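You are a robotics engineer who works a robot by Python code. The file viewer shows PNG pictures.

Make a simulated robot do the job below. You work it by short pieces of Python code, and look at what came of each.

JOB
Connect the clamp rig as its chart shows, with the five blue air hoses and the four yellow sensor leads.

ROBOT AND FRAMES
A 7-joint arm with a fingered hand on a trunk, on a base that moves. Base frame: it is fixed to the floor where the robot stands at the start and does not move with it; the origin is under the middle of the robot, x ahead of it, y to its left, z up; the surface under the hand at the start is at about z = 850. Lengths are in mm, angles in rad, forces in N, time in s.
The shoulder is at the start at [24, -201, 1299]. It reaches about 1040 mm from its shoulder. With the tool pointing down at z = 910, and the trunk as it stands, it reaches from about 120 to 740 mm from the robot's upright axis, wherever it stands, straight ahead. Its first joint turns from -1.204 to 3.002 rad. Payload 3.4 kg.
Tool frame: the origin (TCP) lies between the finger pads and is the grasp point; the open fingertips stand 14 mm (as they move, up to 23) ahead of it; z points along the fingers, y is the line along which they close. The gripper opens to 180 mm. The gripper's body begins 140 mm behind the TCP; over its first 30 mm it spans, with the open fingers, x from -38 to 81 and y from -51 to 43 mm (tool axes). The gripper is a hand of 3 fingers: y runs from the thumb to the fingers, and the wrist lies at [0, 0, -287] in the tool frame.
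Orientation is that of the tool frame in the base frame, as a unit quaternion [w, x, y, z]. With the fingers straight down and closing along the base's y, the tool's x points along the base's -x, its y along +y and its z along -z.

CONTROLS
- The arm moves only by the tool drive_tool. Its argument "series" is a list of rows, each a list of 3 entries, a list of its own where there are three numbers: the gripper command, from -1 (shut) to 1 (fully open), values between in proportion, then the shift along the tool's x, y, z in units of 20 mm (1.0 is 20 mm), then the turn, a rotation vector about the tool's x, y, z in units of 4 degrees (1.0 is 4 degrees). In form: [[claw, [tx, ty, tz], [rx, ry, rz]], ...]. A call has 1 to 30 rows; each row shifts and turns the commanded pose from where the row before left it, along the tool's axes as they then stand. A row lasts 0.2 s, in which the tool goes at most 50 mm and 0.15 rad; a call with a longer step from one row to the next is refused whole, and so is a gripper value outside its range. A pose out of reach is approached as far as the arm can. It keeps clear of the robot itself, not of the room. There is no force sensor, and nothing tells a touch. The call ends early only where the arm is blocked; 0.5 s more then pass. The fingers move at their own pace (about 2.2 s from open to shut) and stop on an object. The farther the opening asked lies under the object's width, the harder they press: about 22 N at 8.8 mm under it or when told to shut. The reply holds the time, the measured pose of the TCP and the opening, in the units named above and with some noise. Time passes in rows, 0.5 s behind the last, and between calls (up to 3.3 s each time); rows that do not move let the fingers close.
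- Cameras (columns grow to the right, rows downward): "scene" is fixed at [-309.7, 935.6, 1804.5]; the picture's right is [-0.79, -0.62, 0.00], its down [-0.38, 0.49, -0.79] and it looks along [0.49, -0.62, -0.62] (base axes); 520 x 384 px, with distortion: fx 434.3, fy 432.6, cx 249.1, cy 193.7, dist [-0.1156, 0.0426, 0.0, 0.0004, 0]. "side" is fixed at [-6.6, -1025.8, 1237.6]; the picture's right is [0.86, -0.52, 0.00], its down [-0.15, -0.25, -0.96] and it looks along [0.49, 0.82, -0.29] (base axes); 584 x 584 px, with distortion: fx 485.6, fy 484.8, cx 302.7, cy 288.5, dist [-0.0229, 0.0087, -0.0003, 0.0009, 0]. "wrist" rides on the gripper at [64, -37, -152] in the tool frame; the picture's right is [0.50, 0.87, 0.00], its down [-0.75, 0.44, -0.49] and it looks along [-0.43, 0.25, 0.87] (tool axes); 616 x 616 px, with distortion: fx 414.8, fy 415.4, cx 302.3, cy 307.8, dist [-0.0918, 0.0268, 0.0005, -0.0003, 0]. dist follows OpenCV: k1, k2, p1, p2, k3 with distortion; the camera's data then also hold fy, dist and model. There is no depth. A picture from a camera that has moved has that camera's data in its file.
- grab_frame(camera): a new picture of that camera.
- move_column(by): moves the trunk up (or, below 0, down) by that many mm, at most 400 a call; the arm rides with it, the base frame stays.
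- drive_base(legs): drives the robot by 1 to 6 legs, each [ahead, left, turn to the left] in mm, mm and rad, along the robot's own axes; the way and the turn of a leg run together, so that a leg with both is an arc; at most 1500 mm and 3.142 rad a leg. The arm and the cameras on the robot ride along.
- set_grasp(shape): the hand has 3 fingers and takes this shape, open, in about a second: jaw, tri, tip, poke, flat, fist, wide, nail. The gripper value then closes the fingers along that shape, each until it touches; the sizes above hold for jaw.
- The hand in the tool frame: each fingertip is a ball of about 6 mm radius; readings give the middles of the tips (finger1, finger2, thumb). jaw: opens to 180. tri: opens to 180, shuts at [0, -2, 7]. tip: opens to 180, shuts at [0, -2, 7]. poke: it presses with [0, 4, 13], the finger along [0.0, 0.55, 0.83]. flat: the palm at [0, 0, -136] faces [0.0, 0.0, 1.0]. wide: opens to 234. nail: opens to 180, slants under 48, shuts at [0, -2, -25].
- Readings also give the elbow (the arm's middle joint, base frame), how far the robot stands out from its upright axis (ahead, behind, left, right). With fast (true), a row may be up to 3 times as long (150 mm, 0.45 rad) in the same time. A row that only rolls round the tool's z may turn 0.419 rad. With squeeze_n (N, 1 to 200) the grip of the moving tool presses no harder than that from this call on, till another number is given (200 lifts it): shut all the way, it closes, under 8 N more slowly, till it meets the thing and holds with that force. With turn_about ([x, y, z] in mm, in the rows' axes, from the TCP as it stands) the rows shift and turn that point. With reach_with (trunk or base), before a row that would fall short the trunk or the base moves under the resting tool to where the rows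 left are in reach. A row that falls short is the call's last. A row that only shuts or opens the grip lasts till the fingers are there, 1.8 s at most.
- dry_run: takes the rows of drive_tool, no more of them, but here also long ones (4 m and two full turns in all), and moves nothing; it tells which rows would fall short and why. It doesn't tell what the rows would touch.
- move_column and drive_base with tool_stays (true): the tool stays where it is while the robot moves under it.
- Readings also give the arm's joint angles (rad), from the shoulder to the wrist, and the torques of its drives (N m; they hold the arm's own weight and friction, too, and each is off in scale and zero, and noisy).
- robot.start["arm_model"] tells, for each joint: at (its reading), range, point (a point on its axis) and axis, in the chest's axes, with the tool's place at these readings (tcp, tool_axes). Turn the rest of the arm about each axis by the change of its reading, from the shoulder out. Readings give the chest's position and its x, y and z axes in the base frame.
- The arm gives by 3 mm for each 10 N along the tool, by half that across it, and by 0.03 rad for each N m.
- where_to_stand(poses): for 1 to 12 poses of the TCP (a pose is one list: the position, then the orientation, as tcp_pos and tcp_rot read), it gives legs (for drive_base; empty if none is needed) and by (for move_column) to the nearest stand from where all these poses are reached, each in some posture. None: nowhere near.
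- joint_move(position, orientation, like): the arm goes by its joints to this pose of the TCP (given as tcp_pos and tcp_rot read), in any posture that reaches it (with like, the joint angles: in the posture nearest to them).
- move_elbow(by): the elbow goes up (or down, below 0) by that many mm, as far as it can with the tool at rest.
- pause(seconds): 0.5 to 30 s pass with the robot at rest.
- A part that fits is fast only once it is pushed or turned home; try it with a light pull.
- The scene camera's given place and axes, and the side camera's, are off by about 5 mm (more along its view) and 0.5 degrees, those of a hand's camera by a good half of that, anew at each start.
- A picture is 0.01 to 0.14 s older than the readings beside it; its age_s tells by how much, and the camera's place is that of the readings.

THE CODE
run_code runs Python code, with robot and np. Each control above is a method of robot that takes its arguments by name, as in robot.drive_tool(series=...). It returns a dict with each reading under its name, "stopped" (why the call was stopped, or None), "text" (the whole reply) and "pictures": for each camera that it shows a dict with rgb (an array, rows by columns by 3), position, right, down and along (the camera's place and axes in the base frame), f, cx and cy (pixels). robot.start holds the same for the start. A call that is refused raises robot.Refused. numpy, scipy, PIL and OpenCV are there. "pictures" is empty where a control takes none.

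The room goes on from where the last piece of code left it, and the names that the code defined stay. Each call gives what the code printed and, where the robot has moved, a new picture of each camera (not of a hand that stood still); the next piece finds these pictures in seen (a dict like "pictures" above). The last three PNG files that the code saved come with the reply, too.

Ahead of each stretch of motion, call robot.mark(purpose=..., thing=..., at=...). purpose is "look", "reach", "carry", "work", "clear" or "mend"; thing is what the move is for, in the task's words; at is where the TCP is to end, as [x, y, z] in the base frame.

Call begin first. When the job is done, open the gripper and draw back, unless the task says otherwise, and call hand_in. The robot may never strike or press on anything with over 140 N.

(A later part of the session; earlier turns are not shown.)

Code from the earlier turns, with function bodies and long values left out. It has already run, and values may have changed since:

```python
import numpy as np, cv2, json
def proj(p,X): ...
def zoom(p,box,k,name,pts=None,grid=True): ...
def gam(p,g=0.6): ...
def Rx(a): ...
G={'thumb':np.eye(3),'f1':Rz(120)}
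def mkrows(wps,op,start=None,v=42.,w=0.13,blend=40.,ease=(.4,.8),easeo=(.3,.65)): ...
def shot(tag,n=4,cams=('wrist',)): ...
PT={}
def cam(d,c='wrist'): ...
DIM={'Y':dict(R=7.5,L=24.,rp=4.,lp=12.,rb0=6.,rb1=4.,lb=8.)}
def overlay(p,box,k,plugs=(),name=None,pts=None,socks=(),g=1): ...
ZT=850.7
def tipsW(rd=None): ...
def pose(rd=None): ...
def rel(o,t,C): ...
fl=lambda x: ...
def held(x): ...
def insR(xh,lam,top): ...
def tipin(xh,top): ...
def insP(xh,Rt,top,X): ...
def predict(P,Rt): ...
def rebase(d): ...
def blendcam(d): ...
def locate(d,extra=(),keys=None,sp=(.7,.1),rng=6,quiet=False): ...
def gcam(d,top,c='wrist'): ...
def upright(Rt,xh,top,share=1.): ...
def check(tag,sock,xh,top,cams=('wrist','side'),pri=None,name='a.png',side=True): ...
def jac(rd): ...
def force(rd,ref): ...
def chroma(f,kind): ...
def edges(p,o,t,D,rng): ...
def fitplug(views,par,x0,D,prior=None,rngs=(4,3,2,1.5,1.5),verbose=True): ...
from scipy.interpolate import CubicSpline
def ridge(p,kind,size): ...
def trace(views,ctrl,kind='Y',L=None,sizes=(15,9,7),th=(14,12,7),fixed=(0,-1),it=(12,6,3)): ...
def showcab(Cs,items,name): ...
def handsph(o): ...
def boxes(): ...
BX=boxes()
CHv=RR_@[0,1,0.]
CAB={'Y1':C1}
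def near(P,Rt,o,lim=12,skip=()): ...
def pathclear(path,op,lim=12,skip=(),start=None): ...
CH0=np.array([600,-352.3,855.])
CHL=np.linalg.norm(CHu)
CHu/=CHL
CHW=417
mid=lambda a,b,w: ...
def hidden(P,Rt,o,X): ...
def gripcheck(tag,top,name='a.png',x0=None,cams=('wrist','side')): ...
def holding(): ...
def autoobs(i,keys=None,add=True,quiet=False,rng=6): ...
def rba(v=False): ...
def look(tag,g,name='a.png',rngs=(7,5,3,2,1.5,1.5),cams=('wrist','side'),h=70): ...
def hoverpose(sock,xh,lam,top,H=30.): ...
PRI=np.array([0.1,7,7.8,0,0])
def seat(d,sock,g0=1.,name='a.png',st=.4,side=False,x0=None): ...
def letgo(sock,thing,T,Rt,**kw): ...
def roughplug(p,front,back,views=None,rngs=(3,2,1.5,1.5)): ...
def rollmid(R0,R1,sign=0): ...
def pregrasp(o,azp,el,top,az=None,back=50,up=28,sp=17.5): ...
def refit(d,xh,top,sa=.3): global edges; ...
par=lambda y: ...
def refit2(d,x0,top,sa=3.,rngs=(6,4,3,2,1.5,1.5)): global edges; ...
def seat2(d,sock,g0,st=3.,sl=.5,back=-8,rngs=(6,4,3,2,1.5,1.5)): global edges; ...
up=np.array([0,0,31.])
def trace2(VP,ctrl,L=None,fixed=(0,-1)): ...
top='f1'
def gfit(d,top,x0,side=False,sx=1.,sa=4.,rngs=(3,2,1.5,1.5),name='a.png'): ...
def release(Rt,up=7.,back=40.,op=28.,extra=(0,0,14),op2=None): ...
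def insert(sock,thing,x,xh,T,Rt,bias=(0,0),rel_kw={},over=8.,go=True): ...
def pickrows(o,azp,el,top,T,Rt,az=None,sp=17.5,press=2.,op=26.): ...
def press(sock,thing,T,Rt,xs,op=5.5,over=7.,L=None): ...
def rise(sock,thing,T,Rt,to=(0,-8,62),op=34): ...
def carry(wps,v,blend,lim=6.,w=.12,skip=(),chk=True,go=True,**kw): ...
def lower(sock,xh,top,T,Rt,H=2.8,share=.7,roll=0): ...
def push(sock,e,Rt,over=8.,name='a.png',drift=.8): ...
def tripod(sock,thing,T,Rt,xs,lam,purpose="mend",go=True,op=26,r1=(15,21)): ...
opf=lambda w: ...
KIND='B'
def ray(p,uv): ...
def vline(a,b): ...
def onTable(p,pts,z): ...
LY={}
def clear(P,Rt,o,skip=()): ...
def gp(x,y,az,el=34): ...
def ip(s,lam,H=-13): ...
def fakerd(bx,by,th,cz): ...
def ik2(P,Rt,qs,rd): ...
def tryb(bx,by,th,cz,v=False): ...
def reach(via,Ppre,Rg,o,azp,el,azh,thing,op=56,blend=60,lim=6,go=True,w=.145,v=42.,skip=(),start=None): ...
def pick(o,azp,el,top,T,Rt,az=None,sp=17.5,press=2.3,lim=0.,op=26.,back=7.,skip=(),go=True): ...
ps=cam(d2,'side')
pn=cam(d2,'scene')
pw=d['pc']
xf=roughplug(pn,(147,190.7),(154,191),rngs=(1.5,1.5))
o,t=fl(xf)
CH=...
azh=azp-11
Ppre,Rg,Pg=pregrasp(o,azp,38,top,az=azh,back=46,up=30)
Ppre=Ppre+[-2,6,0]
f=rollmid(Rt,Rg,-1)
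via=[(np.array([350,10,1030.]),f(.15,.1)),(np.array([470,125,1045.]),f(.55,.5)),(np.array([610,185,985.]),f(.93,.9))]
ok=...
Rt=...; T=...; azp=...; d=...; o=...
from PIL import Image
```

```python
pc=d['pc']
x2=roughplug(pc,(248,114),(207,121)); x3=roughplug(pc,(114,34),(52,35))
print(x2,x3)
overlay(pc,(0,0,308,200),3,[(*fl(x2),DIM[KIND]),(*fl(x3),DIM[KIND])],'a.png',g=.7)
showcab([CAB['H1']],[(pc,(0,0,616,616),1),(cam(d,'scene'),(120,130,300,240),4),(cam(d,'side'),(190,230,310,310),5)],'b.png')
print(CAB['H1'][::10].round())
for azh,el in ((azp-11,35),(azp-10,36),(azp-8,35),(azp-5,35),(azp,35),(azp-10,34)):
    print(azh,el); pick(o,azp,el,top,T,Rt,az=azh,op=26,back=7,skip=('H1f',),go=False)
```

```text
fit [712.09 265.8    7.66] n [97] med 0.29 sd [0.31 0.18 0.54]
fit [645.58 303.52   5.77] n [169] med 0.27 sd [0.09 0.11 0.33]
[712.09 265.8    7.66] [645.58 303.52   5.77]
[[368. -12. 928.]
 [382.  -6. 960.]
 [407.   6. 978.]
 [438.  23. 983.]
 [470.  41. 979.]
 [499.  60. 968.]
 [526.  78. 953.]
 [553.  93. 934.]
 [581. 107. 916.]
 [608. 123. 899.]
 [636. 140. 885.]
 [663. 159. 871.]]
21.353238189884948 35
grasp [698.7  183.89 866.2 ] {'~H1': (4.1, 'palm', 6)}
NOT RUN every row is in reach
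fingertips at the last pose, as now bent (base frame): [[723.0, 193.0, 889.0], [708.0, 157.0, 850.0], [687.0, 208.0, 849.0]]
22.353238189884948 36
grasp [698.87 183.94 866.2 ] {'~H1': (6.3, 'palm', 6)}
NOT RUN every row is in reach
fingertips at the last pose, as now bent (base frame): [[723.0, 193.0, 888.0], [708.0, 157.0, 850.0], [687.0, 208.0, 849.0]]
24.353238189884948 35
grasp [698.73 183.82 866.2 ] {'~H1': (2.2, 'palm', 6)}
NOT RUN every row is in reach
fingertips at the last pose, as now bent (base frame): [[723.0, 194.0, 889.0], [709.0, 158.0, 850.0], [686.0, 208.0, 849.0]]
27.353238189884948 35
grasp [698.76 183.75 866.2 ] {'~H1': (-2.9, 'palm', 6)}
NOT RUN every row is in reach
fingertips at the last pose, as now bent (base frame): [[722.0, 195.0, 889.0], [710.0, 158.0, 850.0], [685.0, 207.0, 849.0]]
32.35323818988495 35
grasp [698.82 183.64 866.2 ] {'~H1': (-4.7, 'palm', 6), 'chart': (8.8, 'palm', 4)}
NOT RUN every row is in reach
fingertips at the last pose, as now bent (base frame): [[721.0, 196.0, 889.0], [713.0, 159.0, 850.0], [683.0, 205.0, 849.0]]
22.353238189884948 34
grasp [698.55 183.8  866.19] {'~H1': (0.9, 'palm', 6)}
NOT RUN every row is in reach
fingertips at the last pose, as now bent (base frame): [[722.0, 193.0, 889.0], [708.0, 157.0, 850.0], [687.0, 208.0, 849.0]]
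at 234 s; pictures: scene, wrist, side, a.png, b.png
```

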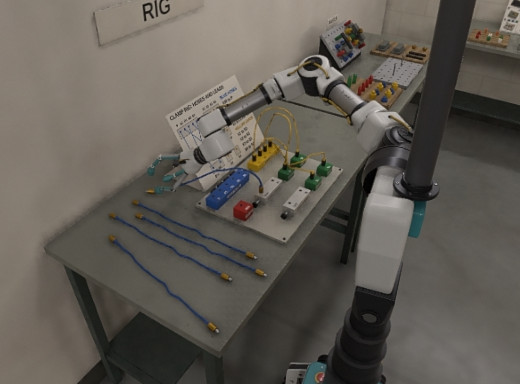

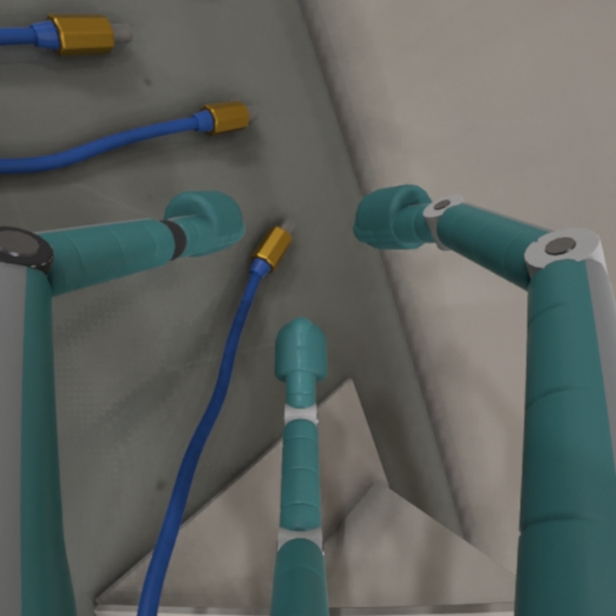

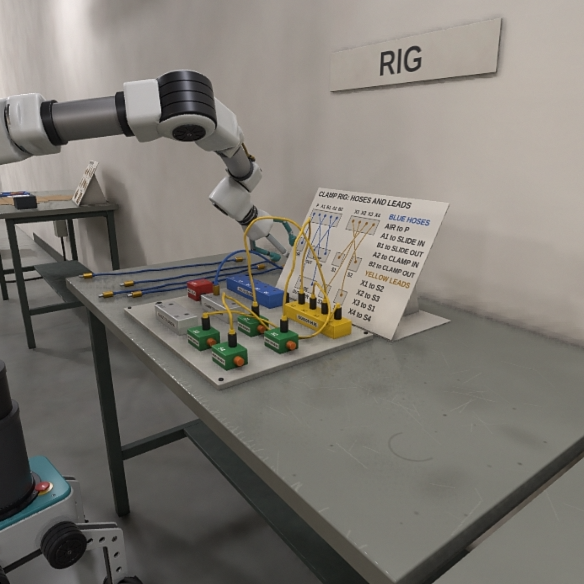

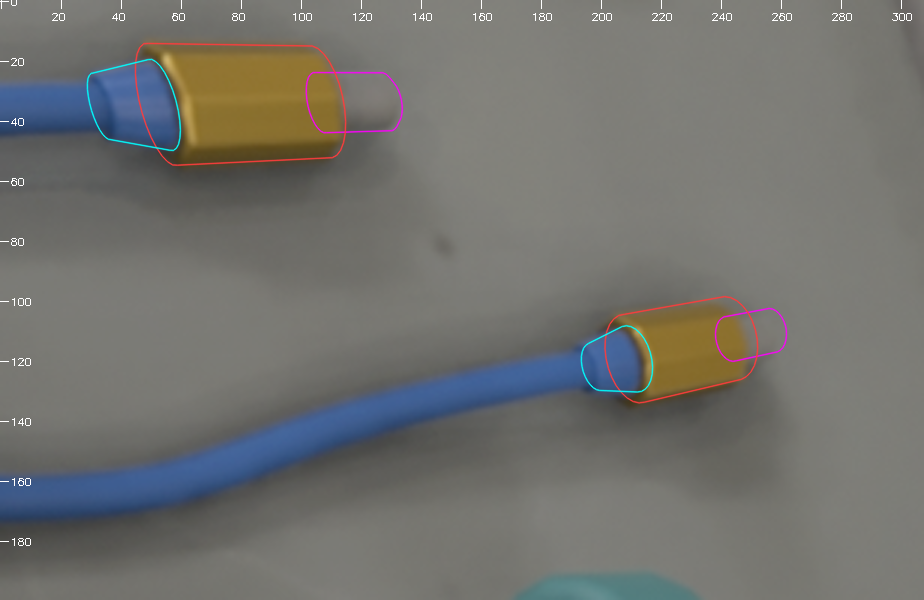

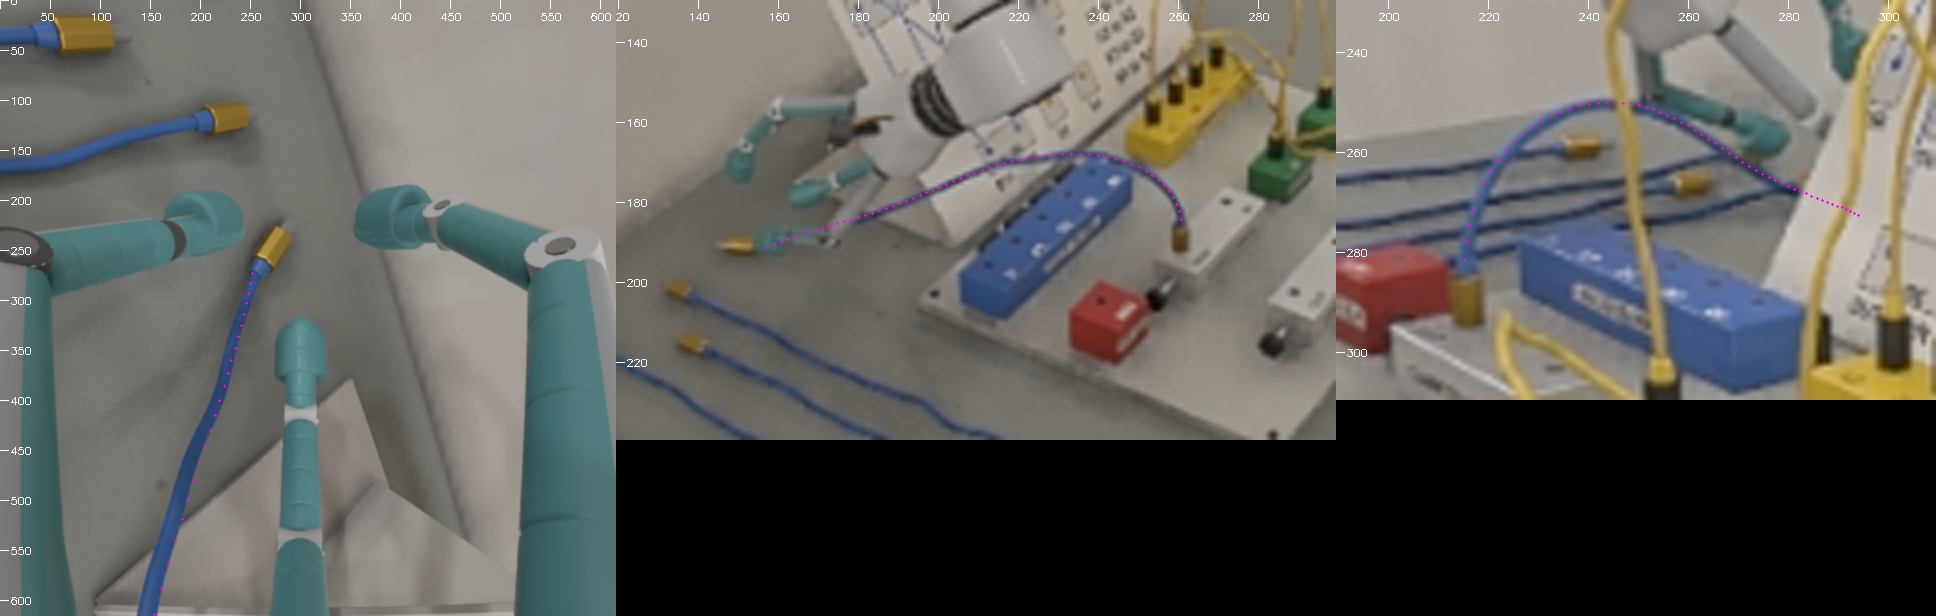

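```python
LY['H2f']=x2; LY['H3f']=x3
robot.mark(purpose="reach",thing="free plug of the first blue hose",at=[698.8,183.9,866.2])
res=pick(o,azp,35,top,T,Rt,az=azp-8,op=26,back=7,skip=('H1f',))
d=rebase(shot('H1f_grip',4,('wrist','side'))); xh=gfit(d,top,[0,6,7.5,32,0],side=False,rngs=(5,3,2,1.5,1.5))
```

```text
grasp [698.73 183.82 866.2 ] {'~H1': (2.2, 'palm', 6)}
t 237.1 stopped None tcp [700.0, 183.1, 867.1] [0.023, 0.789, 0.403, 0.464] open 20.3 tips [[3.9, 2.3, 3.5], [-9.8, 6.1, 5.1], [-0.4, -13.3, 4.6]]
   q [1.653, 0.724, -2.101, 1.351, -2.546, 0.382, -0.744] tq [19.86, 0.84, 6.72, 0.25, 0.17, 0.13, 0.18] elbow [285.8, -126.0, 1245.6] chest [-137.7, 205.0, 1248.0]
tips [869.15 860.04 859.05] [[  0.04  -4.53   3.5 ]
 [ 10.18   5.44   5.1 ]
 [-11.32   7.     4.6 ]]
fit [-0.66  6.05  7.09 29.85 -4.97] n [64] med 0.18 sd [0.31 0.27 0.89 1.24 0.6 ]
   s -14.9 side 0.2 up 11.0 dist 11.0
   s -19.4 side -10.5 up 2.5 dist 10.8
   s -18.7 side 10.8 up -0.6 dist 10.9
tip [-3.18 -8.33 32.14]
at 237 s; pictures: scene, wrist, side, a.png
```

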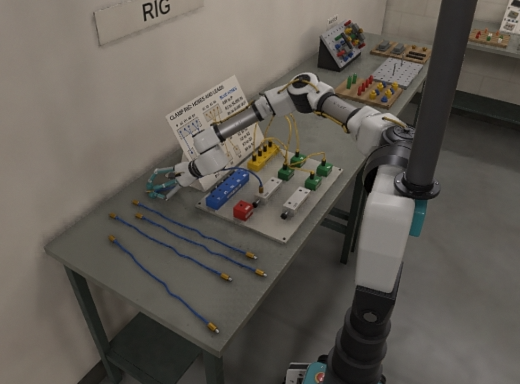

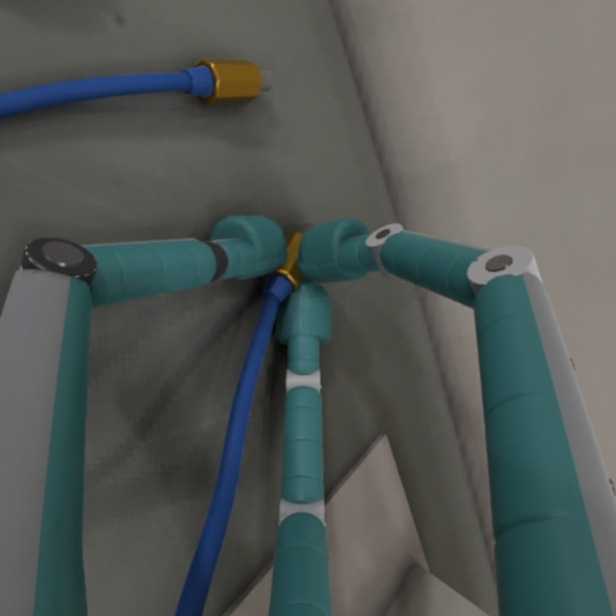

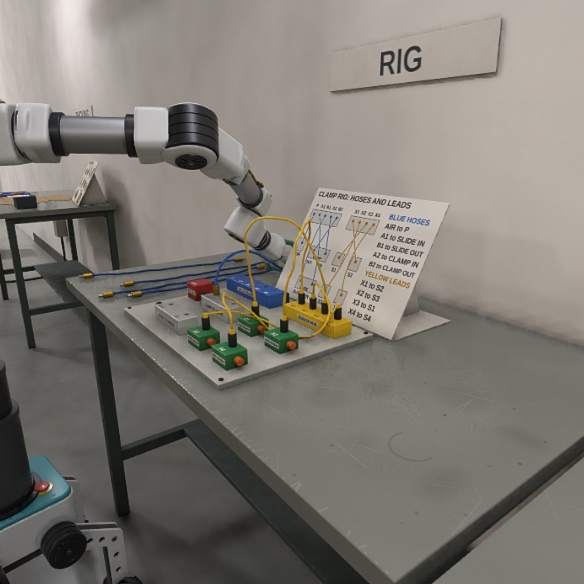

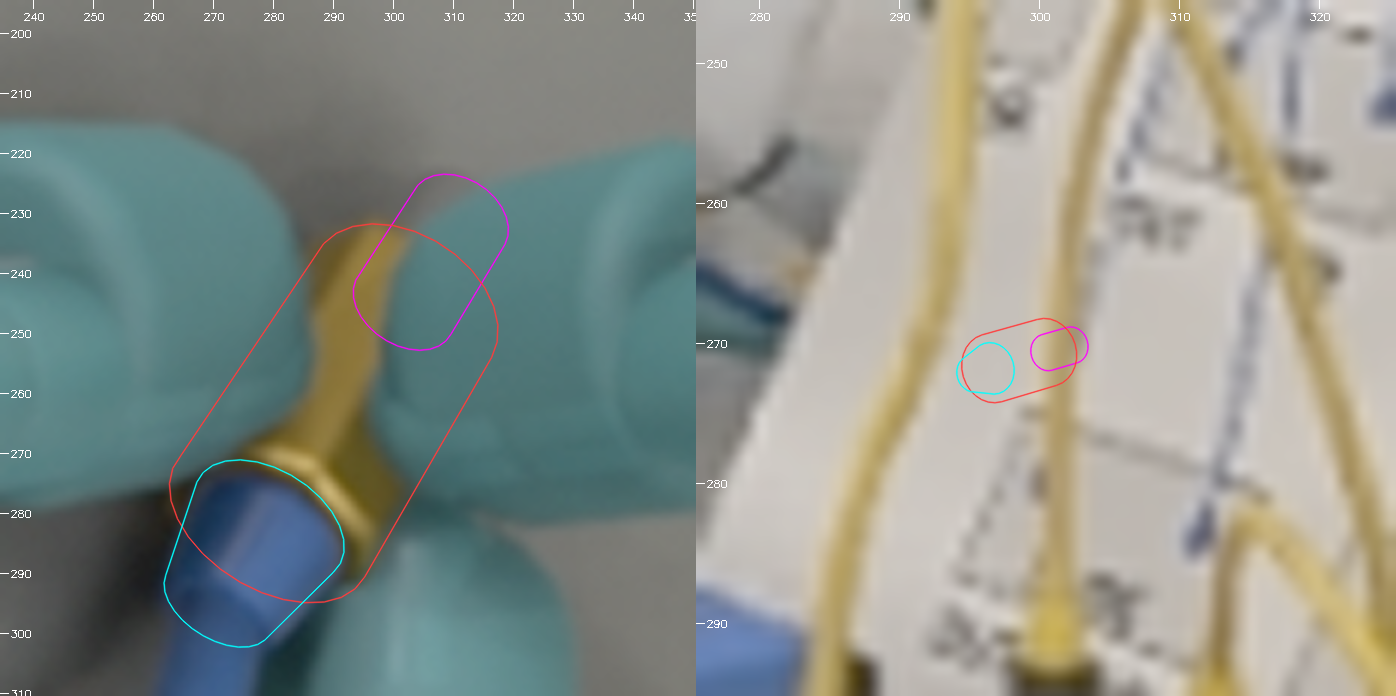

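```python
LY.pop('H1f',None); H1old=CAB.pop('H1',None)
T,Rt=pose()
for lam in (10,20,30,42,55):
    print(lam); Ph,Ri=hoverpose('B2',[0,6,7.5,29,-4],lam,top,H=28)
lam=30
xh0=np.array([-.3,6,7.5,29,-4.]); Ph,Ri=hoverpose('B2',xh0,lam,top,H=28); print(Ph)
f=rollmid(Rt,Ri)
wps=[(T+[-5,2,30],Rt),(np.array([590,165,965.]),f(.35)),(np.array([500,45,990.]),f(.85)),(Ph+[0,0,22],Ri),(Ph,Ri)]
carry(wps,[15,36,36,30,12],[20,60,50,15],go=False)
for P_,R_ in mkrows.path: print(P_.round(),round(np.linalg.norm(P_-PT['COUT']-[0,0,31])),near(P_,R_,13,40,skip=('table',)))
```

```text
10
at depth {'man': (-3.7, 'f1d')}
20
at depth {'man': (-3.7, 'f1d')}
30
at depth {'man': (-3.7, 'f1d')}
42
at depth {'man': (-3.7, 'f1d')}
55
at depth {'man': (-3.7, 'f1d')}
at depth {'man': (-3.7, 'f1d')}
[505.15 -48.72 957.45]
swing 84 roll -9
20 rows {'chart': (24.7, 'palm', 0)}
NOT RUN every row is in reach
fingertips at the last pose, as now bent (base frame): [[510.0, -48.0, 903.0], [506.0, -61.0, 907.0], [494.0, -43.0, 907.0]]
[700. 184. 871.] 390 {'chart': (25.3, 'palm')}
[698. 184. 879.] 388 {'chart': (27.2, 'palm')}
[696. 185. 890.] 385 {'chart': (31.0, 'palm')}
[681. 183. 907.] 369 {'chart': (34.7, 'f2p')}
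[657. 178. 922.] 347 {'chart': (30.1, 'f2p')}
[634. 173. 937.] 325 {'chart': (34.6, 'f2p')}
[612. 166. 950.] 304 {}
[593. 155. 960.] 283 {}
[576. 141. 967.] 262 {}
[560. 125. 973.] 241 {}
[546. 107. 977.] 220 {}
[532.  88. 981.] 200 {}
[519.  68. 985.] 180 {}
[508.  43. 987.] 162 {}
[503.  15. 986.] 150 {}
[503. -13. 983.] 147 {}
[505. -42. 979.] 149 {}
[505. -49. 968.] 148 {}
[505. -49. 961.] 146 {}
[505. -49. 957.] 145 {}
at 237 s; pictures: scene, wrist, side
```

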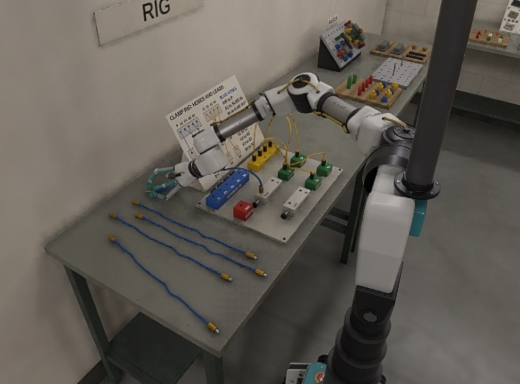

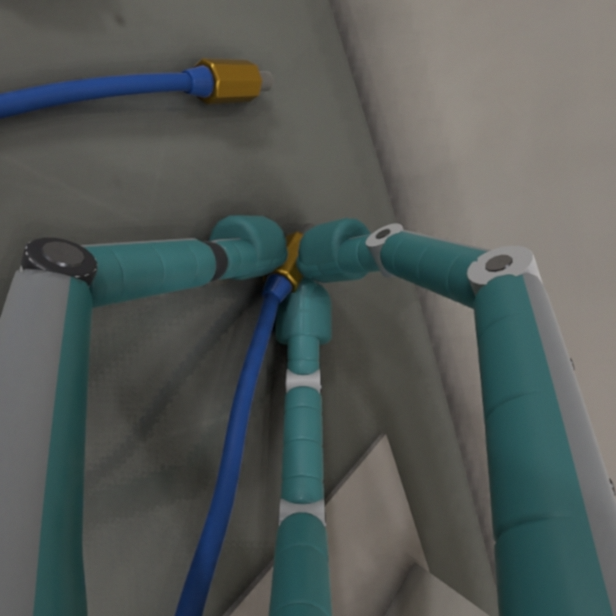

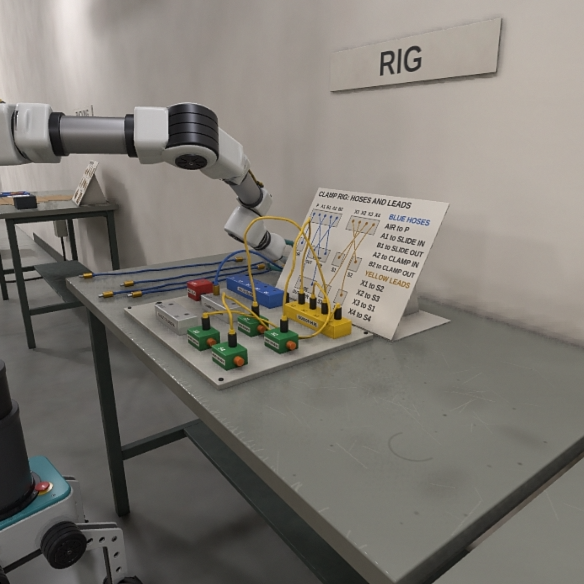

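```python
from scipy.optimize import minimize
NS=22; LH=425.
def rod(pA,tA,pB,tB,C0,g=0.,L=LH,obst=None,wob=1.):
    "bending-only rod from pA (leaving along tA) to pB (leaving along tB, None: free)"
    h=L/NS; 
    s=np.r_[0,np.cumsum(np.linalg.norm(np.diff(C0,axis=0),axis=1))]; C=np.stack([np.interp(np.linspace(0,s[-1],NS+1),s,C0[:,i]) for i in range(3)],1)
    X0=np.diff(C,axis=0); X0/=np.linalg.norm(X0,axis=1)[:,None]
    def E(x):
        X=x.reshape(-1,3); n=np.linalg.norm(X,axis=1)[:,None]; t=X/n
        dt=np.diff(t,axis=0); e=(dt**2).sum()/2/h; gt=np.zeros_like(t); gt[1:]+=dt/h; gt[:-1]-=dt/h
        e+=((t[0]-tA)**2).sum()/h; gt[0]+=2*(t[0]-tA)/h
        if tB is not None: e+=((t[-1]+tB)**2).sum()/h; gt[-1]+=2*(t[-1]+tB)/h
        P=pA+np.cumsum(t*h,axis=0); gp=np.zeros_like(P)
        e+=g*h*(P[:,2]-pA[2]).sum(); gp[:,2]+=g*h
        lo=np.clip(ZT+3-P[:,2],0,None); e+=1e-4*(lo**2).sum(); gp[:,2]-=2e-4*lo
        k=2e-4; e+=k*((P[-1]-pB)**2).sum(); gp[-1]+=2*k*(P[-1]-pB)
        gt+=h*np.cumsum(gp[::-1],axis=0)[::-1]
        gx=(gt-t*(gt*t).sum(1)[:,None])/n
        return e*1e3,gx.ravel()*1e3
    r=minimize(E,X0.ravel(),jac=True,method='L-BFGS-B',options=dict(maxiter=1500)); t=r.x.reshape(-1,3); t/=np.linalg.norm(t,axis=1)[:,None]
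    C=np.vstack([pA,pA+np.cumsum(t*h,axis=0)]); return CubicSpline(np.linspace(0,1,NS+1),C)(np.linspace(0,1,120))
def hosepath(path,sock,xh,C0,g,op=13,every=1,quiet=False):
    out=[]; C=C0
    for j,(P_,R_) in enumerate(path):
        o_,t_=held(xh); ow=P_+R_@G[top]@o_; tw=R_@G[top]@t_
        C=rod(PT[sock]+up,np.array([0,0,1.]),ow-31.6*tw,-tw,C,g)
        S,N=handsph(op); Cc=P_+S[:,:3]@R_.T; D=np.linalg.norm(Cc[:,None]-C[None,:-8],axis=2)-S[:,3:4]-3; i,k=np.unravel_index(np.argmin(D),D.shape)
        v=C-CH0; dch=np.linalg.norm(v-np.outer(np.clip(v@CHu,0,CHL),CHu)-np.outer(np.clip(v@CHv,0,CHW),CHv),axis=1).min()
        dc={kk:round(float(np.linalg.norm(C[::2,None]-c[None],axis=2).min()-6)) for kk,c in CAB.items()}; dc={a:b for a,b in dc.items() if b<20}
        if not quiet and j%every==0: print(j,P_.round(),'hand %.0f %s'%(D[i,k],N[i]),'top',C[np.argmax(C[:,2])].round(),'chart %.0f'%dch,dc)
        out.append(C)
    return out
o_,t_=held(xh); ow=T+Rt@G[top]@o_; tw=Rt@G[top]@t_
for g in (0,2e-7,5e-7,1e-6,2e-6):
    C=rod(PT['COUT']+up,np.array([0,0,1.]),ow-31.6*tw,-tw,H1old,g); print(g,np.linalg.norm(C[:,None]-H1old[None],axis=2).min(1).mean().round(1),C[:,2].max().round())
Cs=hosepath(mkrows.path,'COUT',xh0,H1old,5e-7)
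```

```text
0 7.1 979.0
2e-07 9.0 979.0
5e-07 13.7 977.0
1e-06 29.2 969.0
2e-06 43.3 960.0
0 [700. 184. 871.] hand 16 palm top [421.  21. 979.] chart 45 {}
1 [698. 184. 879.] hand 17 palm top [425.  24. 982.] chart 47 {}
2 [696. 185. 890.] hand 18 palm top [427.  26. 988.] chart 51 {}
3 [681. 183. 907.] hand 16 palm top [ 434.   39. 1006.] chart 64 {}
4 [657. 178. 922.] hand 15 palm top [ 433.   55. 1027.] chart 78 {}
5 [634. 173. 937.] hand 18 palm top [ 429.   66. 1046.] chart 85 {}
6 [612. 166. 950.] hand 21 palm top [ 424.   68. 1063.] chart 88 {}
7 [593. 155. 960.] hand 23 f2d top [ 422.   66. 1078.] chart 86 {}
8 [576. 141. 967.] hand 23 f2d top [ 420.   59. 1092.] chart 83 {}
9 [560. 125. 973.] hand 22 f2d top [ 418.   49. 1103.] chart 82 {}
10 [546. 107. 977.] hand 22 f2d top [ 417.   37. 1112.] chart 86 {}
11 [532.  88. 981.] hand 22 f2d top [ 416.   25. 1119.] chart 95 {}
12 [519.  68. 985.] hand 22 f2d top [ 411.   12. 1125.] chart 108 {}
13 [508.  43. 987.] hand 22 f2d top [ 407.   -1. 1130.] chart 120 {}
14 [503.  15. 986.] hand 22 f2d top [ 408.  -13. 1132.] chart 127 {}
15 [503. -13. 983.] hand 22 f2d top [ 408.  -21. 1131.] chart 128 {}
16 [505. -42. 979.] hand 22 f2d top [ 417.  -27. 1130.] chart 127 {}
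17 [505. -49. 968.] hand 22 f2d top [ 419.  -28. 1125.] chart 121 {}
18 [505. -49. 961.] hand 21 f2d top [ 421.  -29. 1121.] chart 118 {}
19 [505. -49. 957.] hand 21 f2d top [ 423.  -30. 1120.] chart 116 {}
at 237 s; pictures: none, as the robot has not moved
```

```python
GR=1e-7
robot.mark(purpose="carry",thing="free plug of the first blue hose to B2",at=Ph.tolist())
ok=carry(wps,[15,36,36,30,12],[20,60,50,15])
if ok:
    d,T,Rt,x=check('B2_hover','B2',xh0,top,pri=PRI)
    print(PRI)
```

```text
20 rows {'chart': (24.7, 'palm', 0)}
t 238.3 stopped None tcp [696.1, 185.3, 888.9] [0.024, 0.791, 0.405, 0.458] open 20.0 tips [[4.0, 1.9, 3.0], [-10.3, 4.5, 6.0], [-0.1, -14.4, 5.0]]
   q [1.696, 0.745, -2.1, 1.384, -2.438, 0.405, -0.848] tq [24.18, -0.8, 8.79, -0.2, 0.13, -0.45, 0.05] elbow [282.6, -136.3, 1259.0] chest [-138.1, 204.4, 1245.7]
held 21.5 55
t 243.0 stopped None tcp [505.8, -50.7, 956.1] [0.034, 0.841, 0.478, -0.251] open 12.9 tips [[11.1, 5.6, 6.5], [-10.7, 7.0, 6.8], [-0.4, -11.8, 6.9]]
   q [1.815, 0.63, -2.269, 0.791, -1.215, 1.787, -2.309] tq [25.68, -2.46, 6.25, -2.92, 0.64, 0.43, 0.1] elbow [294.0, -94.7, 1300.0] chest [-137.8, 204.0, 1251.2]
locate ['CIN', 'SIN', 'B1', 'A2', 'B2'] shift [-0.24 -0.07 -0.39] turn [-0.01 -0.04  0.01] res [[0.0, -0.1], [0.0, 0.2], [0.4, -0.1], [-0.2, 0.3], [-0.3, -0.2]]
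fit [-0.19  5.73  8.04 30.24 -3.88] n [27] med 0.00 sd [0.3  0.25 0.71 1.32 1.03]
tip g [-2.15 -8.84 33.03] tip - B2 [ 1.83 -1.26 26.45] axis [0.98 0.47]
[0.1 7.  7.8 0.  0. ]
at 244 s; pictures: scene, wrist, side, a.png
```

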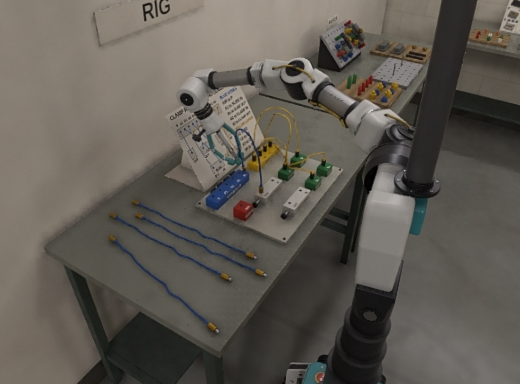

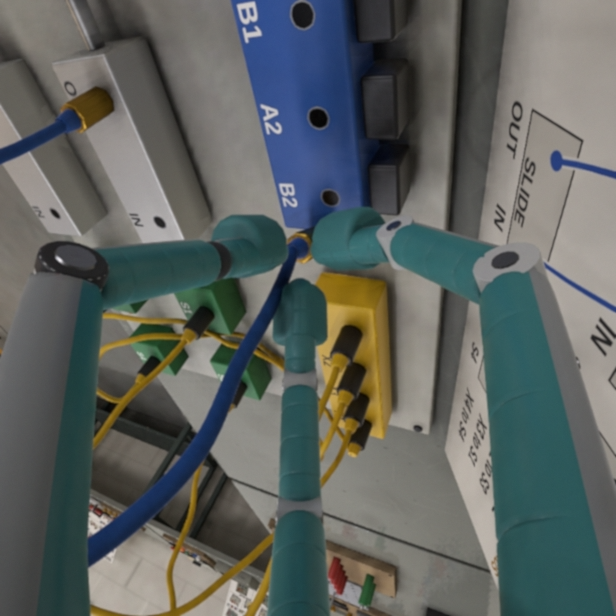

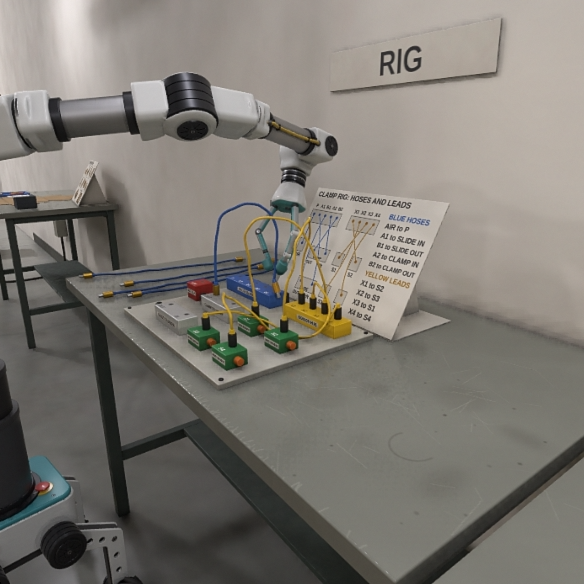

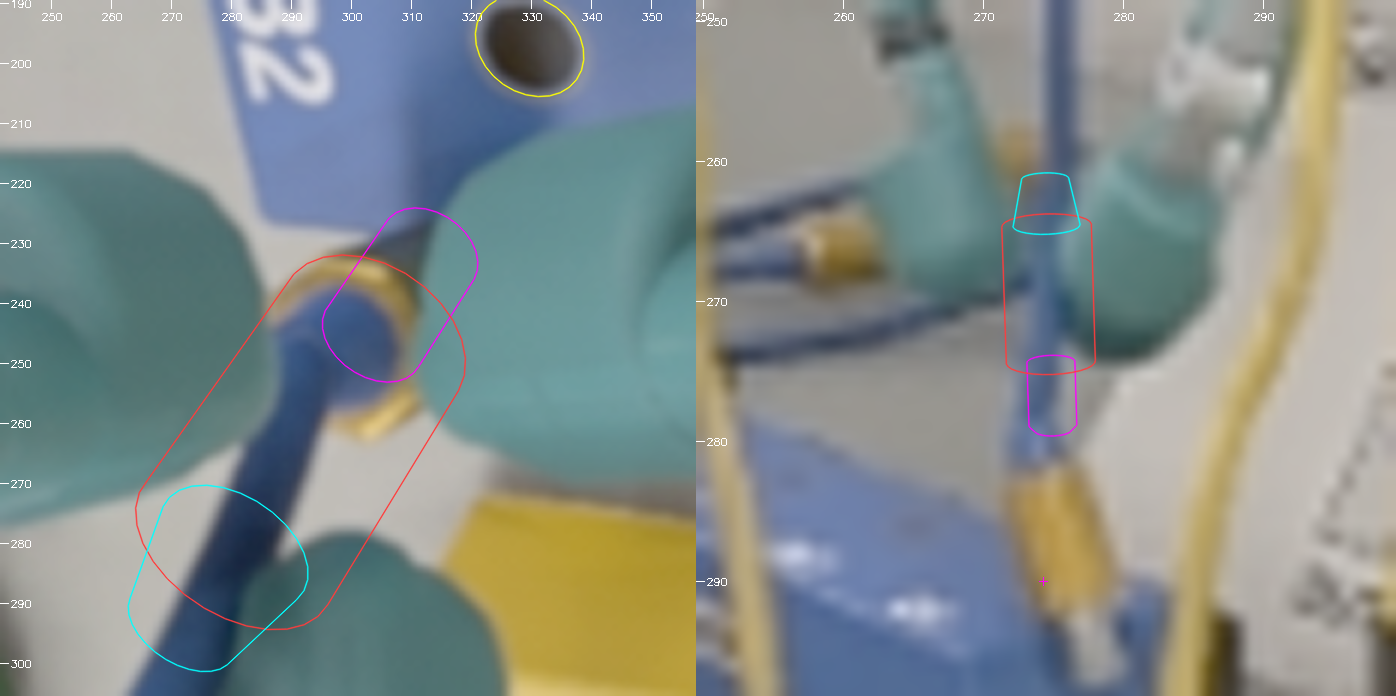

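```python
d=rebase(shot('B2_slip',8,('wrist','side','scene'))); T,Rt,pc=locate(d); ps=cam(d,'side'); pz=cam(d,'scene')
def tri2(obs):
    A=np.zeros((3,3)); b=np.zeros(3)
    for p,uv in obs:
        r=ray(p,uv); r=r[1] if isinstance(r,tuple) else r; r=r/np.linalg.norm(r); M=np.eye(3)-np.outer(r,r); w=1/np.linalg.norm(p['position']-T)**2; A+=M*w; b+=M@p['position']*w
    return np.linalg.solve(A,b)
bk=tri2([(pc,(300,247)),(ps,(274.2,282.3))]); print(bk,proj(pc,bk),proj(ps,bk))
def free(x):
    t=np.array([np.radians(x[3]),np.radians(x[4]),-1.]); t/=np.linalg.norm(t); return np.array(x[:3])+23.6*t,t
xf=fitplug([pc,ps],free,[*bk,10,-10],DIM[KIND],rngs=(5,3,2,1.5,1.5)); o,t=free(xf); print(o,t,'tip',o+12*t,'rel B2',o+12*t-PT['B2'])
Image.fromarray(np.hstack([overlay(pc,(242,190,358,306),6,[(o,t,DIM[KIND])],g=.6),overlay(ps,(250,255,300,305),14,[(o,t,DIM[KIND])],g=.6)[:696]])).save('a.png')
Image.fromarray(np.hstack([overlay(pz,(215,120,295,200),9,[(o,t,DIM[KIND])],g=.7),overlay(ps,(205,190,325,310),6,[],g=.7)])).save('b.png')
print(T,tipsW(),BX)
```

```text
locate ['CIN', 'SIN', 'B1', 'A2', 'B2'] shift [-0.27 -0.05 -0.39] turn [-0.01 -0.05  0.02] res [[0.0, -0.1], [0.0, 0.2], [0.4, -0.1], [-0.2, 0.3], [-0.3, -0.2]]
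[490.04 -68.23 920.71] [[299.99 246.99]] [[274.32 282.3 ]]
fit [489.37 -68.84 921.15   8.38 -22.6 ] n [77, 32] med 0.20 sd [0.32 0.52 0.58 2.59 1.8 ]
[492.55 -77.42 899.4 ] [ 0.13 -0.36 -0.92] tip [494.17 -81.78 888.34] rel B2 [ -3.26 -28.66  -8.45]
[506.4  -50.01 956.48] [[513.35 -46.17 945.13]
 [505.33 -64.19 954.53]
 [494.11 -45.97 953.2 ]] {'S1': (array([ 336.11, -248.61,  860.73]), array([ 378.11, -196.61,  892.73])), 'S1nub': (array([ 350.11, -261.61,  869.73]), array([ 364.11, -248.61,  883.73])), 'S2': (array([ 335.7 , -348.92,  860.74]), array([ 377.7 , -296.92,  892.74])), 'S2nub': (array([ 349.7 , -361.92,  869.74]), array([ 363.7 , -348.92,  883.74])), 'S3': (array([ 226.08, -248.78,  860.74]), array([ 268.08, -196.78,  892.74])), 'S3nub': (array([ 240.08, -261.78,  869.74]), array([ 254.08, -248.78,  883.74])), 'S4': (array([ 225.92, -348.92,  860.73]), array([ 267.92, -296.92,  892.73])), 'S4nub': (array([ 239.92, -361.92,  869.73]), array([ 253.92, -348.92,  883.73])), 'hub': (array([ 460.67, -360.8 ,  860.91]), array([ 502.63, -184.81,  892.9 ])), 'man': (array([ 459.37, -135.49,  861.36]), array([518.16,  80.04, 897.35])), 'cl': (array([ 336.58, -154.67,  860.82]), array([378.74, -30.29, 896.82])), 'sl': (array([ 226.63, -154.82,  860.81]), array([268.83, -30.51, 896.82])), 'air': (array([347.99,  21.2 , 861.32]), array([397.99,  75.2 , 903.32])), 'clrod': (array([344.74, -30.29, 866.82]), array([370.74,   9.71, 890.82])), 'slrod': (array([234.83, -30.51, 866.82]), array([260.83,   9.49, 890.82])), 'plate': (array([ 192.61, -383.84,  850.  ]), array([544.6,  88. , 861.5]))}
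at 244 s; pictures: a.png, b.png
```

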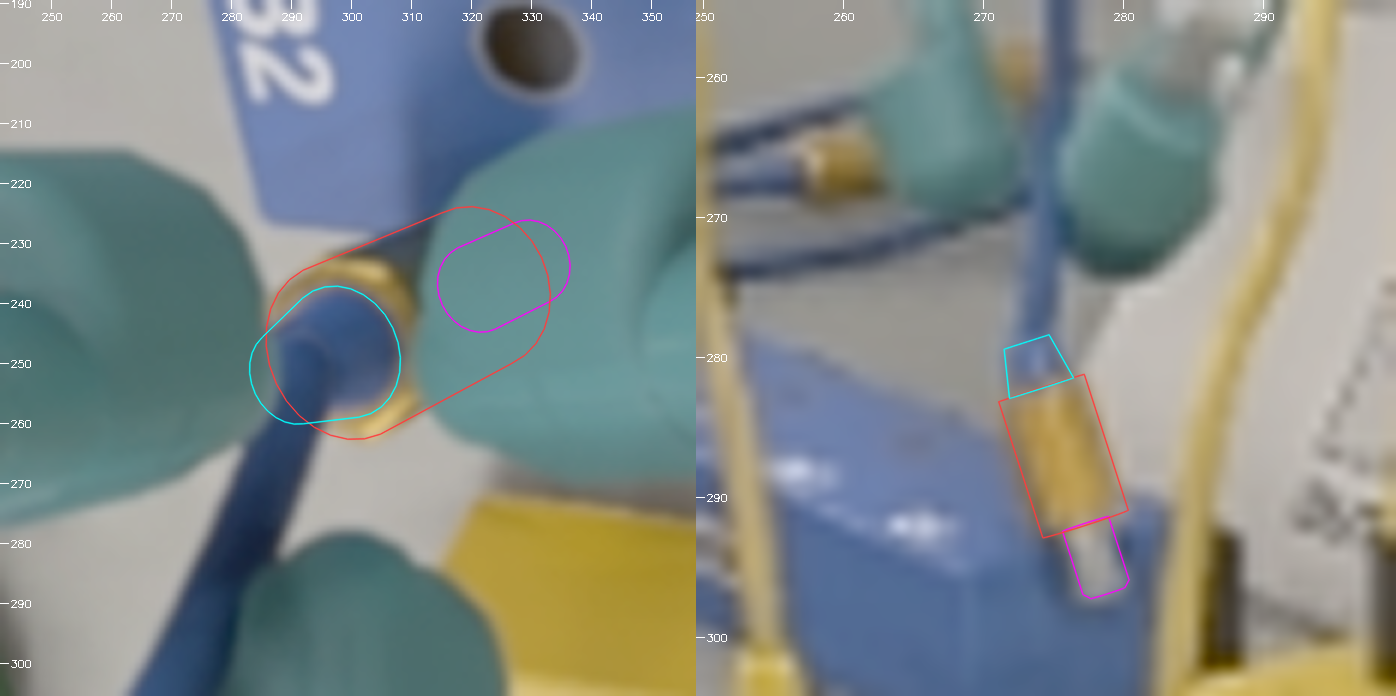

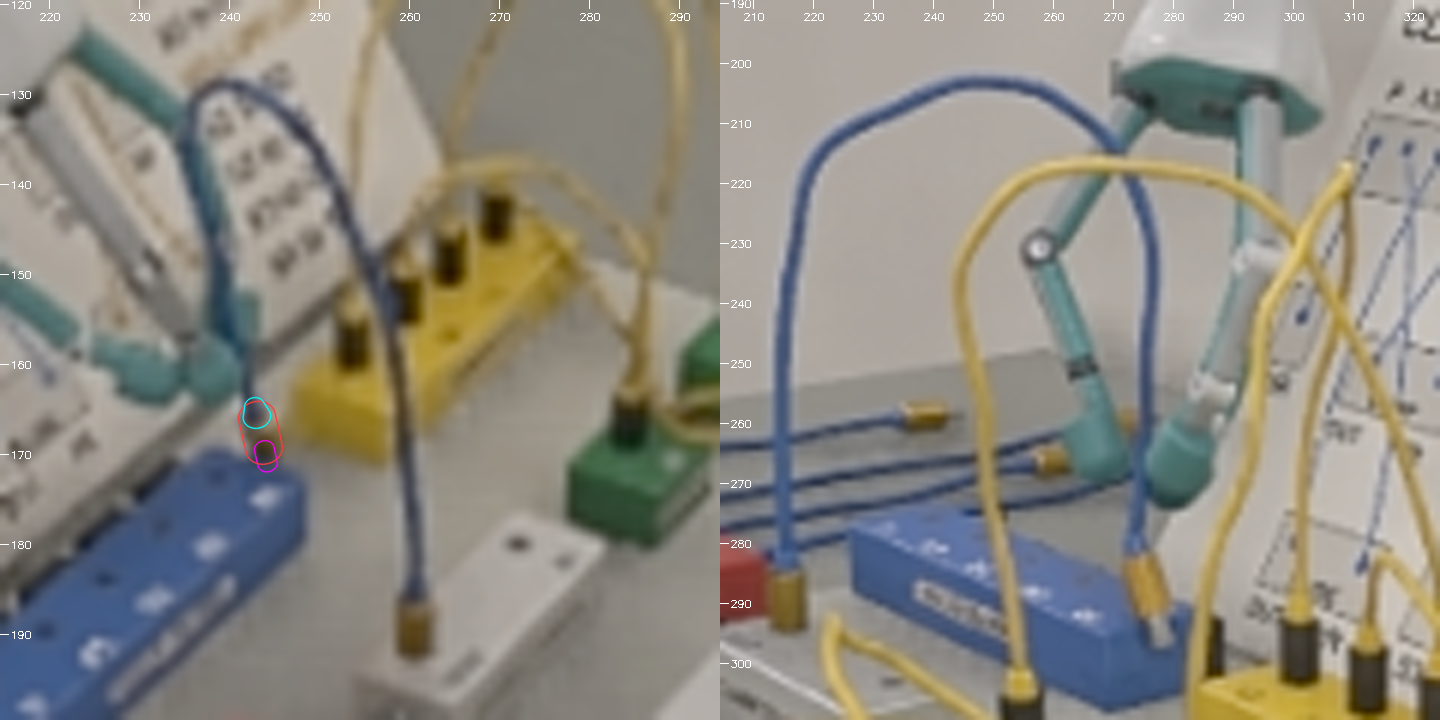

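```python
zoom(gam(pc,.6),(200,190,380,420),4,'a.png')
zoom(gam(pc,.6),(0,60,320,616),2,'b.png')
def centre(p,pts,r=4):
    "snap points to the middle of the blue line"
    im=p['rgb'].astype(float); b=np.clip(im[...,2]-(im[...,0]+im[...,1])/2-8,0,None); out=[]
    for q in pts:
        x0,y0=int(round(q[0])),int(round(q[1])); w=b[y0-r:y0+r+1,x0-r:x0+r+1]; yy,xx=np.mgrid[y0-r:y0+r+1,x0-r:x0+r+1]
        out.append([(w*xx).sum()/w.sum(),(w*yy).sum()/w.sum()] if w.sum()>0 else q)
    return np.array(out)
sp_=[(214.3,275),(214,255),(214.5,235),(217,219),(224,211),(235,206),(247,202.5),(260,205.5),(269,213),(274,224),(276,236),(275.7,250),(275.3,262),(274.6,272)]
zp_=[(260.5,180),(260,168),(258,156),(254,144),(249,135),(243,129.5),(238,129.5),(235.5,135),(237,143),(239,151),(241.3,159)]
wp_=[(291,254),(284,274),(274,297),(262,322),(245,352),(228,390),(208,435),(175,478),(135,520),(100,545),(5,155),(30,143),(55,128)]
ob=PT['COUT']+up; e_=o-31.6*t
C=trace2([(ps,sp_),(pz,zp_),(pc,wp_)],[ob,ob+[0,0,45],ob+[0,0,90],ob+[8,-5,135],[415,-25,1095],[460,-40,1085],[490,-50,1050],[496,-56,1010],[494,-60,970],e_],L=425)
showcab([C],[(pc,(0,60,400,616),1),(pz,(215,120,295,200),7),(ps,(205,190,325,310),5)],'c.png')
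print(C[-40::3].round(1))
S,N=handsph(13); Cc=T+S[:,:3]@Rt.T; D=np.linalg.norm(Cc[:,None]-C[None],axis=2)-S[:,3:4]-3
for i in np.argsort(D.min(1))[:8]: print(N[i],S[i].round(1),Cc[i].round(1),D[i].min().round(1),C[np.argmin(D[i])].round(1))
```

```text
length 432.0 cost 20
[[ 501.   -45.1 1065.3]
 [ 503.9  -47.4 1055.4]
 [ 505.2  -49.6 1045.2]
 [ 505.4  -51.5 1034.6]
 [ 504.8  -53.3 1023.9]
 [ 503.8  -55.1 1013.2]
 [ 502.5  -56.9 1002.6]
 [ 501.   -58.6  991.9]
 [ 499.3  -60.2  981.3]
 [ 497.4  -61.7  970.7]
 [ 495.3  -63.   960.1]
 [ 493.1  -64.2  949.6]
 [ 490.7  -65.2  939. ]
 [ 488.3  -65.9  928.5]]
f2d [-10.8   6.2   7.    6. ] [504.3 -64.  954.2] 1.0 [494.6 -63.4 956.6]
f2d [-14.7   8.5   2.3   6.2] [506.4 -66.8 959.6] 2.5 [495.3 -63.  960.1]
f2d [-18.5  10.7  -2.4   6.3] [508.4 -69.6 965. ] 4.7 [496.7 -62.2 967.2]
f2d [-22.3  12.9  -7.1   6.5] [510.5 -72.4 970.5] 7.4 [497.4 -61.7 970.7]
thd [  0.  -12.5   7.    6. ] [493.4 -45.4 952.7] 9.5 [493.8 -63.8 953.1]
f2d [-26.1  15.1 -11.8   6.7] [512.5 -75.2 975.9] 10.5 [498.7 -60.7 977.7]
thd [  0.  -16.9   2.3   6.2] [491.6 -41.6 957.6] 12.8 [495.3 -63.  960.1]
f2d [-30.   17.3 -16.5   6.8] [514.6 -78.  981.4] 13.7 [499.3 -60.2 981.3]
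at 244 s; pictures: a.png, b.png, c.png
```

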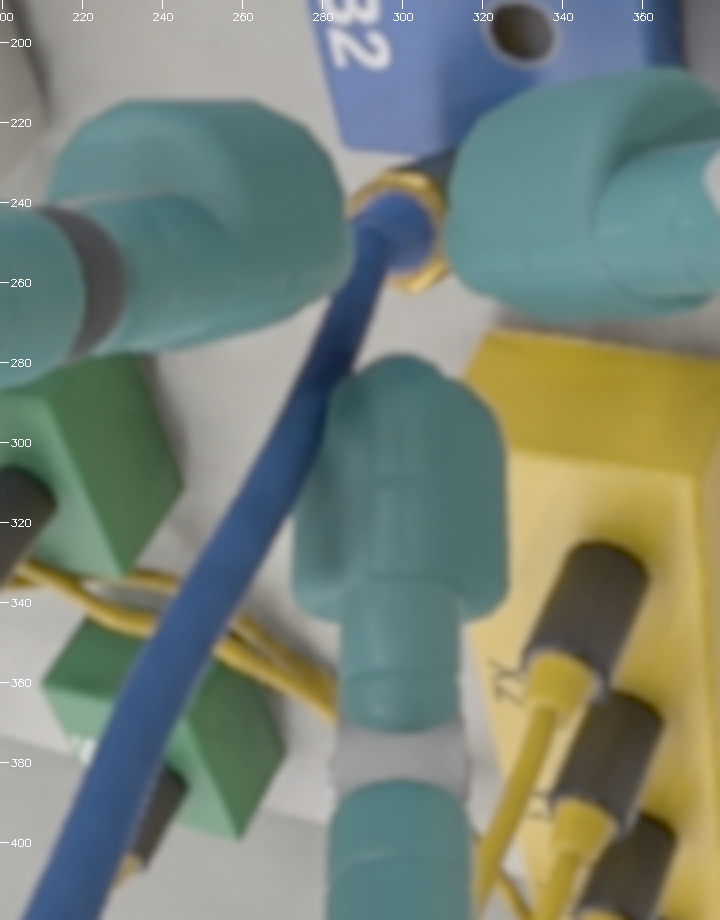

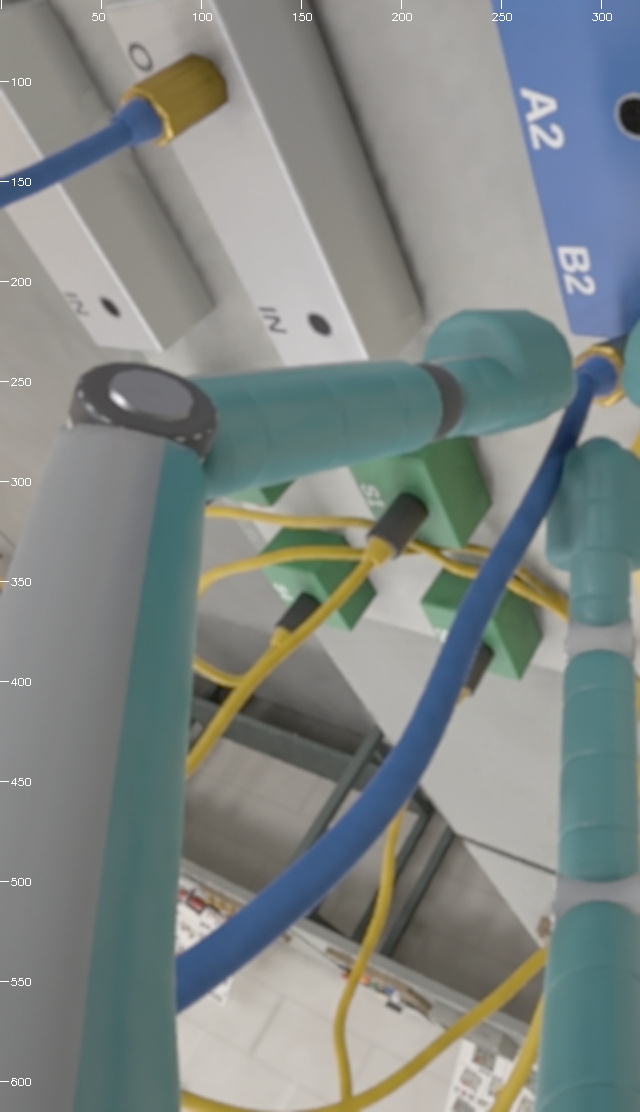

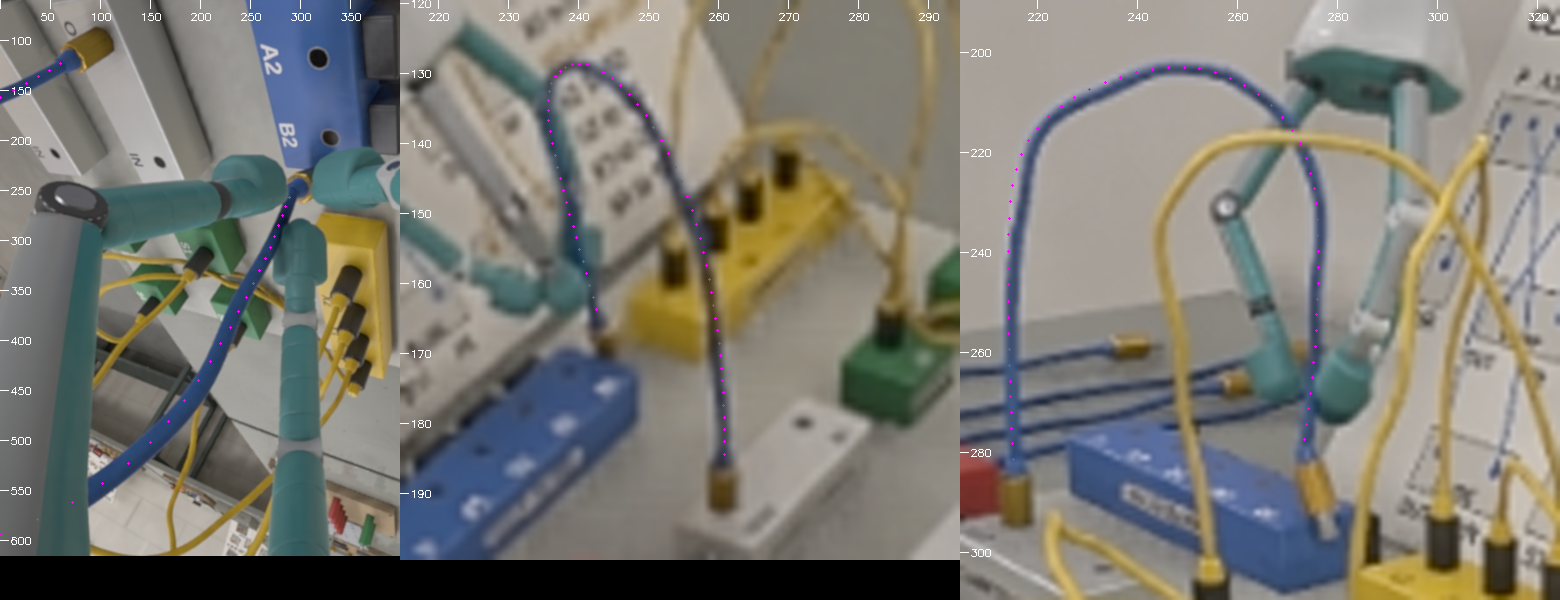

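```python
H1now=C.copy()
def energy(C):
    s=np.linalg.norm(np.diff(C,axis=0),axis=1); t_=np.diff(C,axis=0)/s[:,None]; return (np.diff(t_,axis=0)**2).sum()/2/s.mean()
def Fend(pB,C0,L,tB=None):
    F=[]
    for i in range(3):
        e=np.eye(3)[i]*3; F.append(-(energy(rod(PT['COUT']+up,np.array([0,0,1.]),pB+e,tB,C0,0,L))-energy(rod(PT['COUT']+up,np.array([0,0,1.]),pB-e,tB,C0,0,L)))/6)
    return np.array(F)*1e5
print('on table',Fend(H1old[-1],H1old,425))
rim=np.array([492.5,-70.5,896.7]); C1=rod(PT['COUT']+up,np.array([0,0,1.]),rim,None,np.vstack([H1now,rim]),0,460); print('pinned at rim',Fend(rim,C1,460)); print(C1[-50::6].round())
f2p=np.array([494.6,-63.4,956.6]); C2=rod(PT['COUT']+up,np.array([0,0,1.]),f2p,None,H1now[:-8],0,400); print('pinned at finger',Fend(f2p,C2,400)); print(C2[-50::6].round())
showcab([C1,C2],[(pz,(215,120,295,200),7),(ps,(205,190,325,310),5)],'c.png')
```

```text
on table [-13.2   -7.88   9.2 ]
pinned at rim [ 6.49 -3.03 -1.7 ]
[[ 500.  -74. 1073.]
 [ 512.  -80. 1054.]
 [ 521.  -84. 1033.]
 [ 524.  -85. 1010.]
 [ 523.  -85.  987.]
 [ 519.  -83.  964.]
 [ 512.  -80.  942.]
 [ 503.  -76.  921.]
 [ 494.  -71.  900.]]
pinned at finger [10.12 -4.08 -0.47]
[[ 453.  -47. 1100.]
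 [ 469.  -53. 1091.]
 [ 483.  -59. 1077.]
 [ 492.  -62. 1059.]
 [ 498.  -65. 1040.]
 [ 500.  -66. 1020.]
 [ 500.  -66. 1000.]
 [ 498.  -65.  980.]
 [ 495.  -64.  960.]]
at 244 s; pictures: c.png
```

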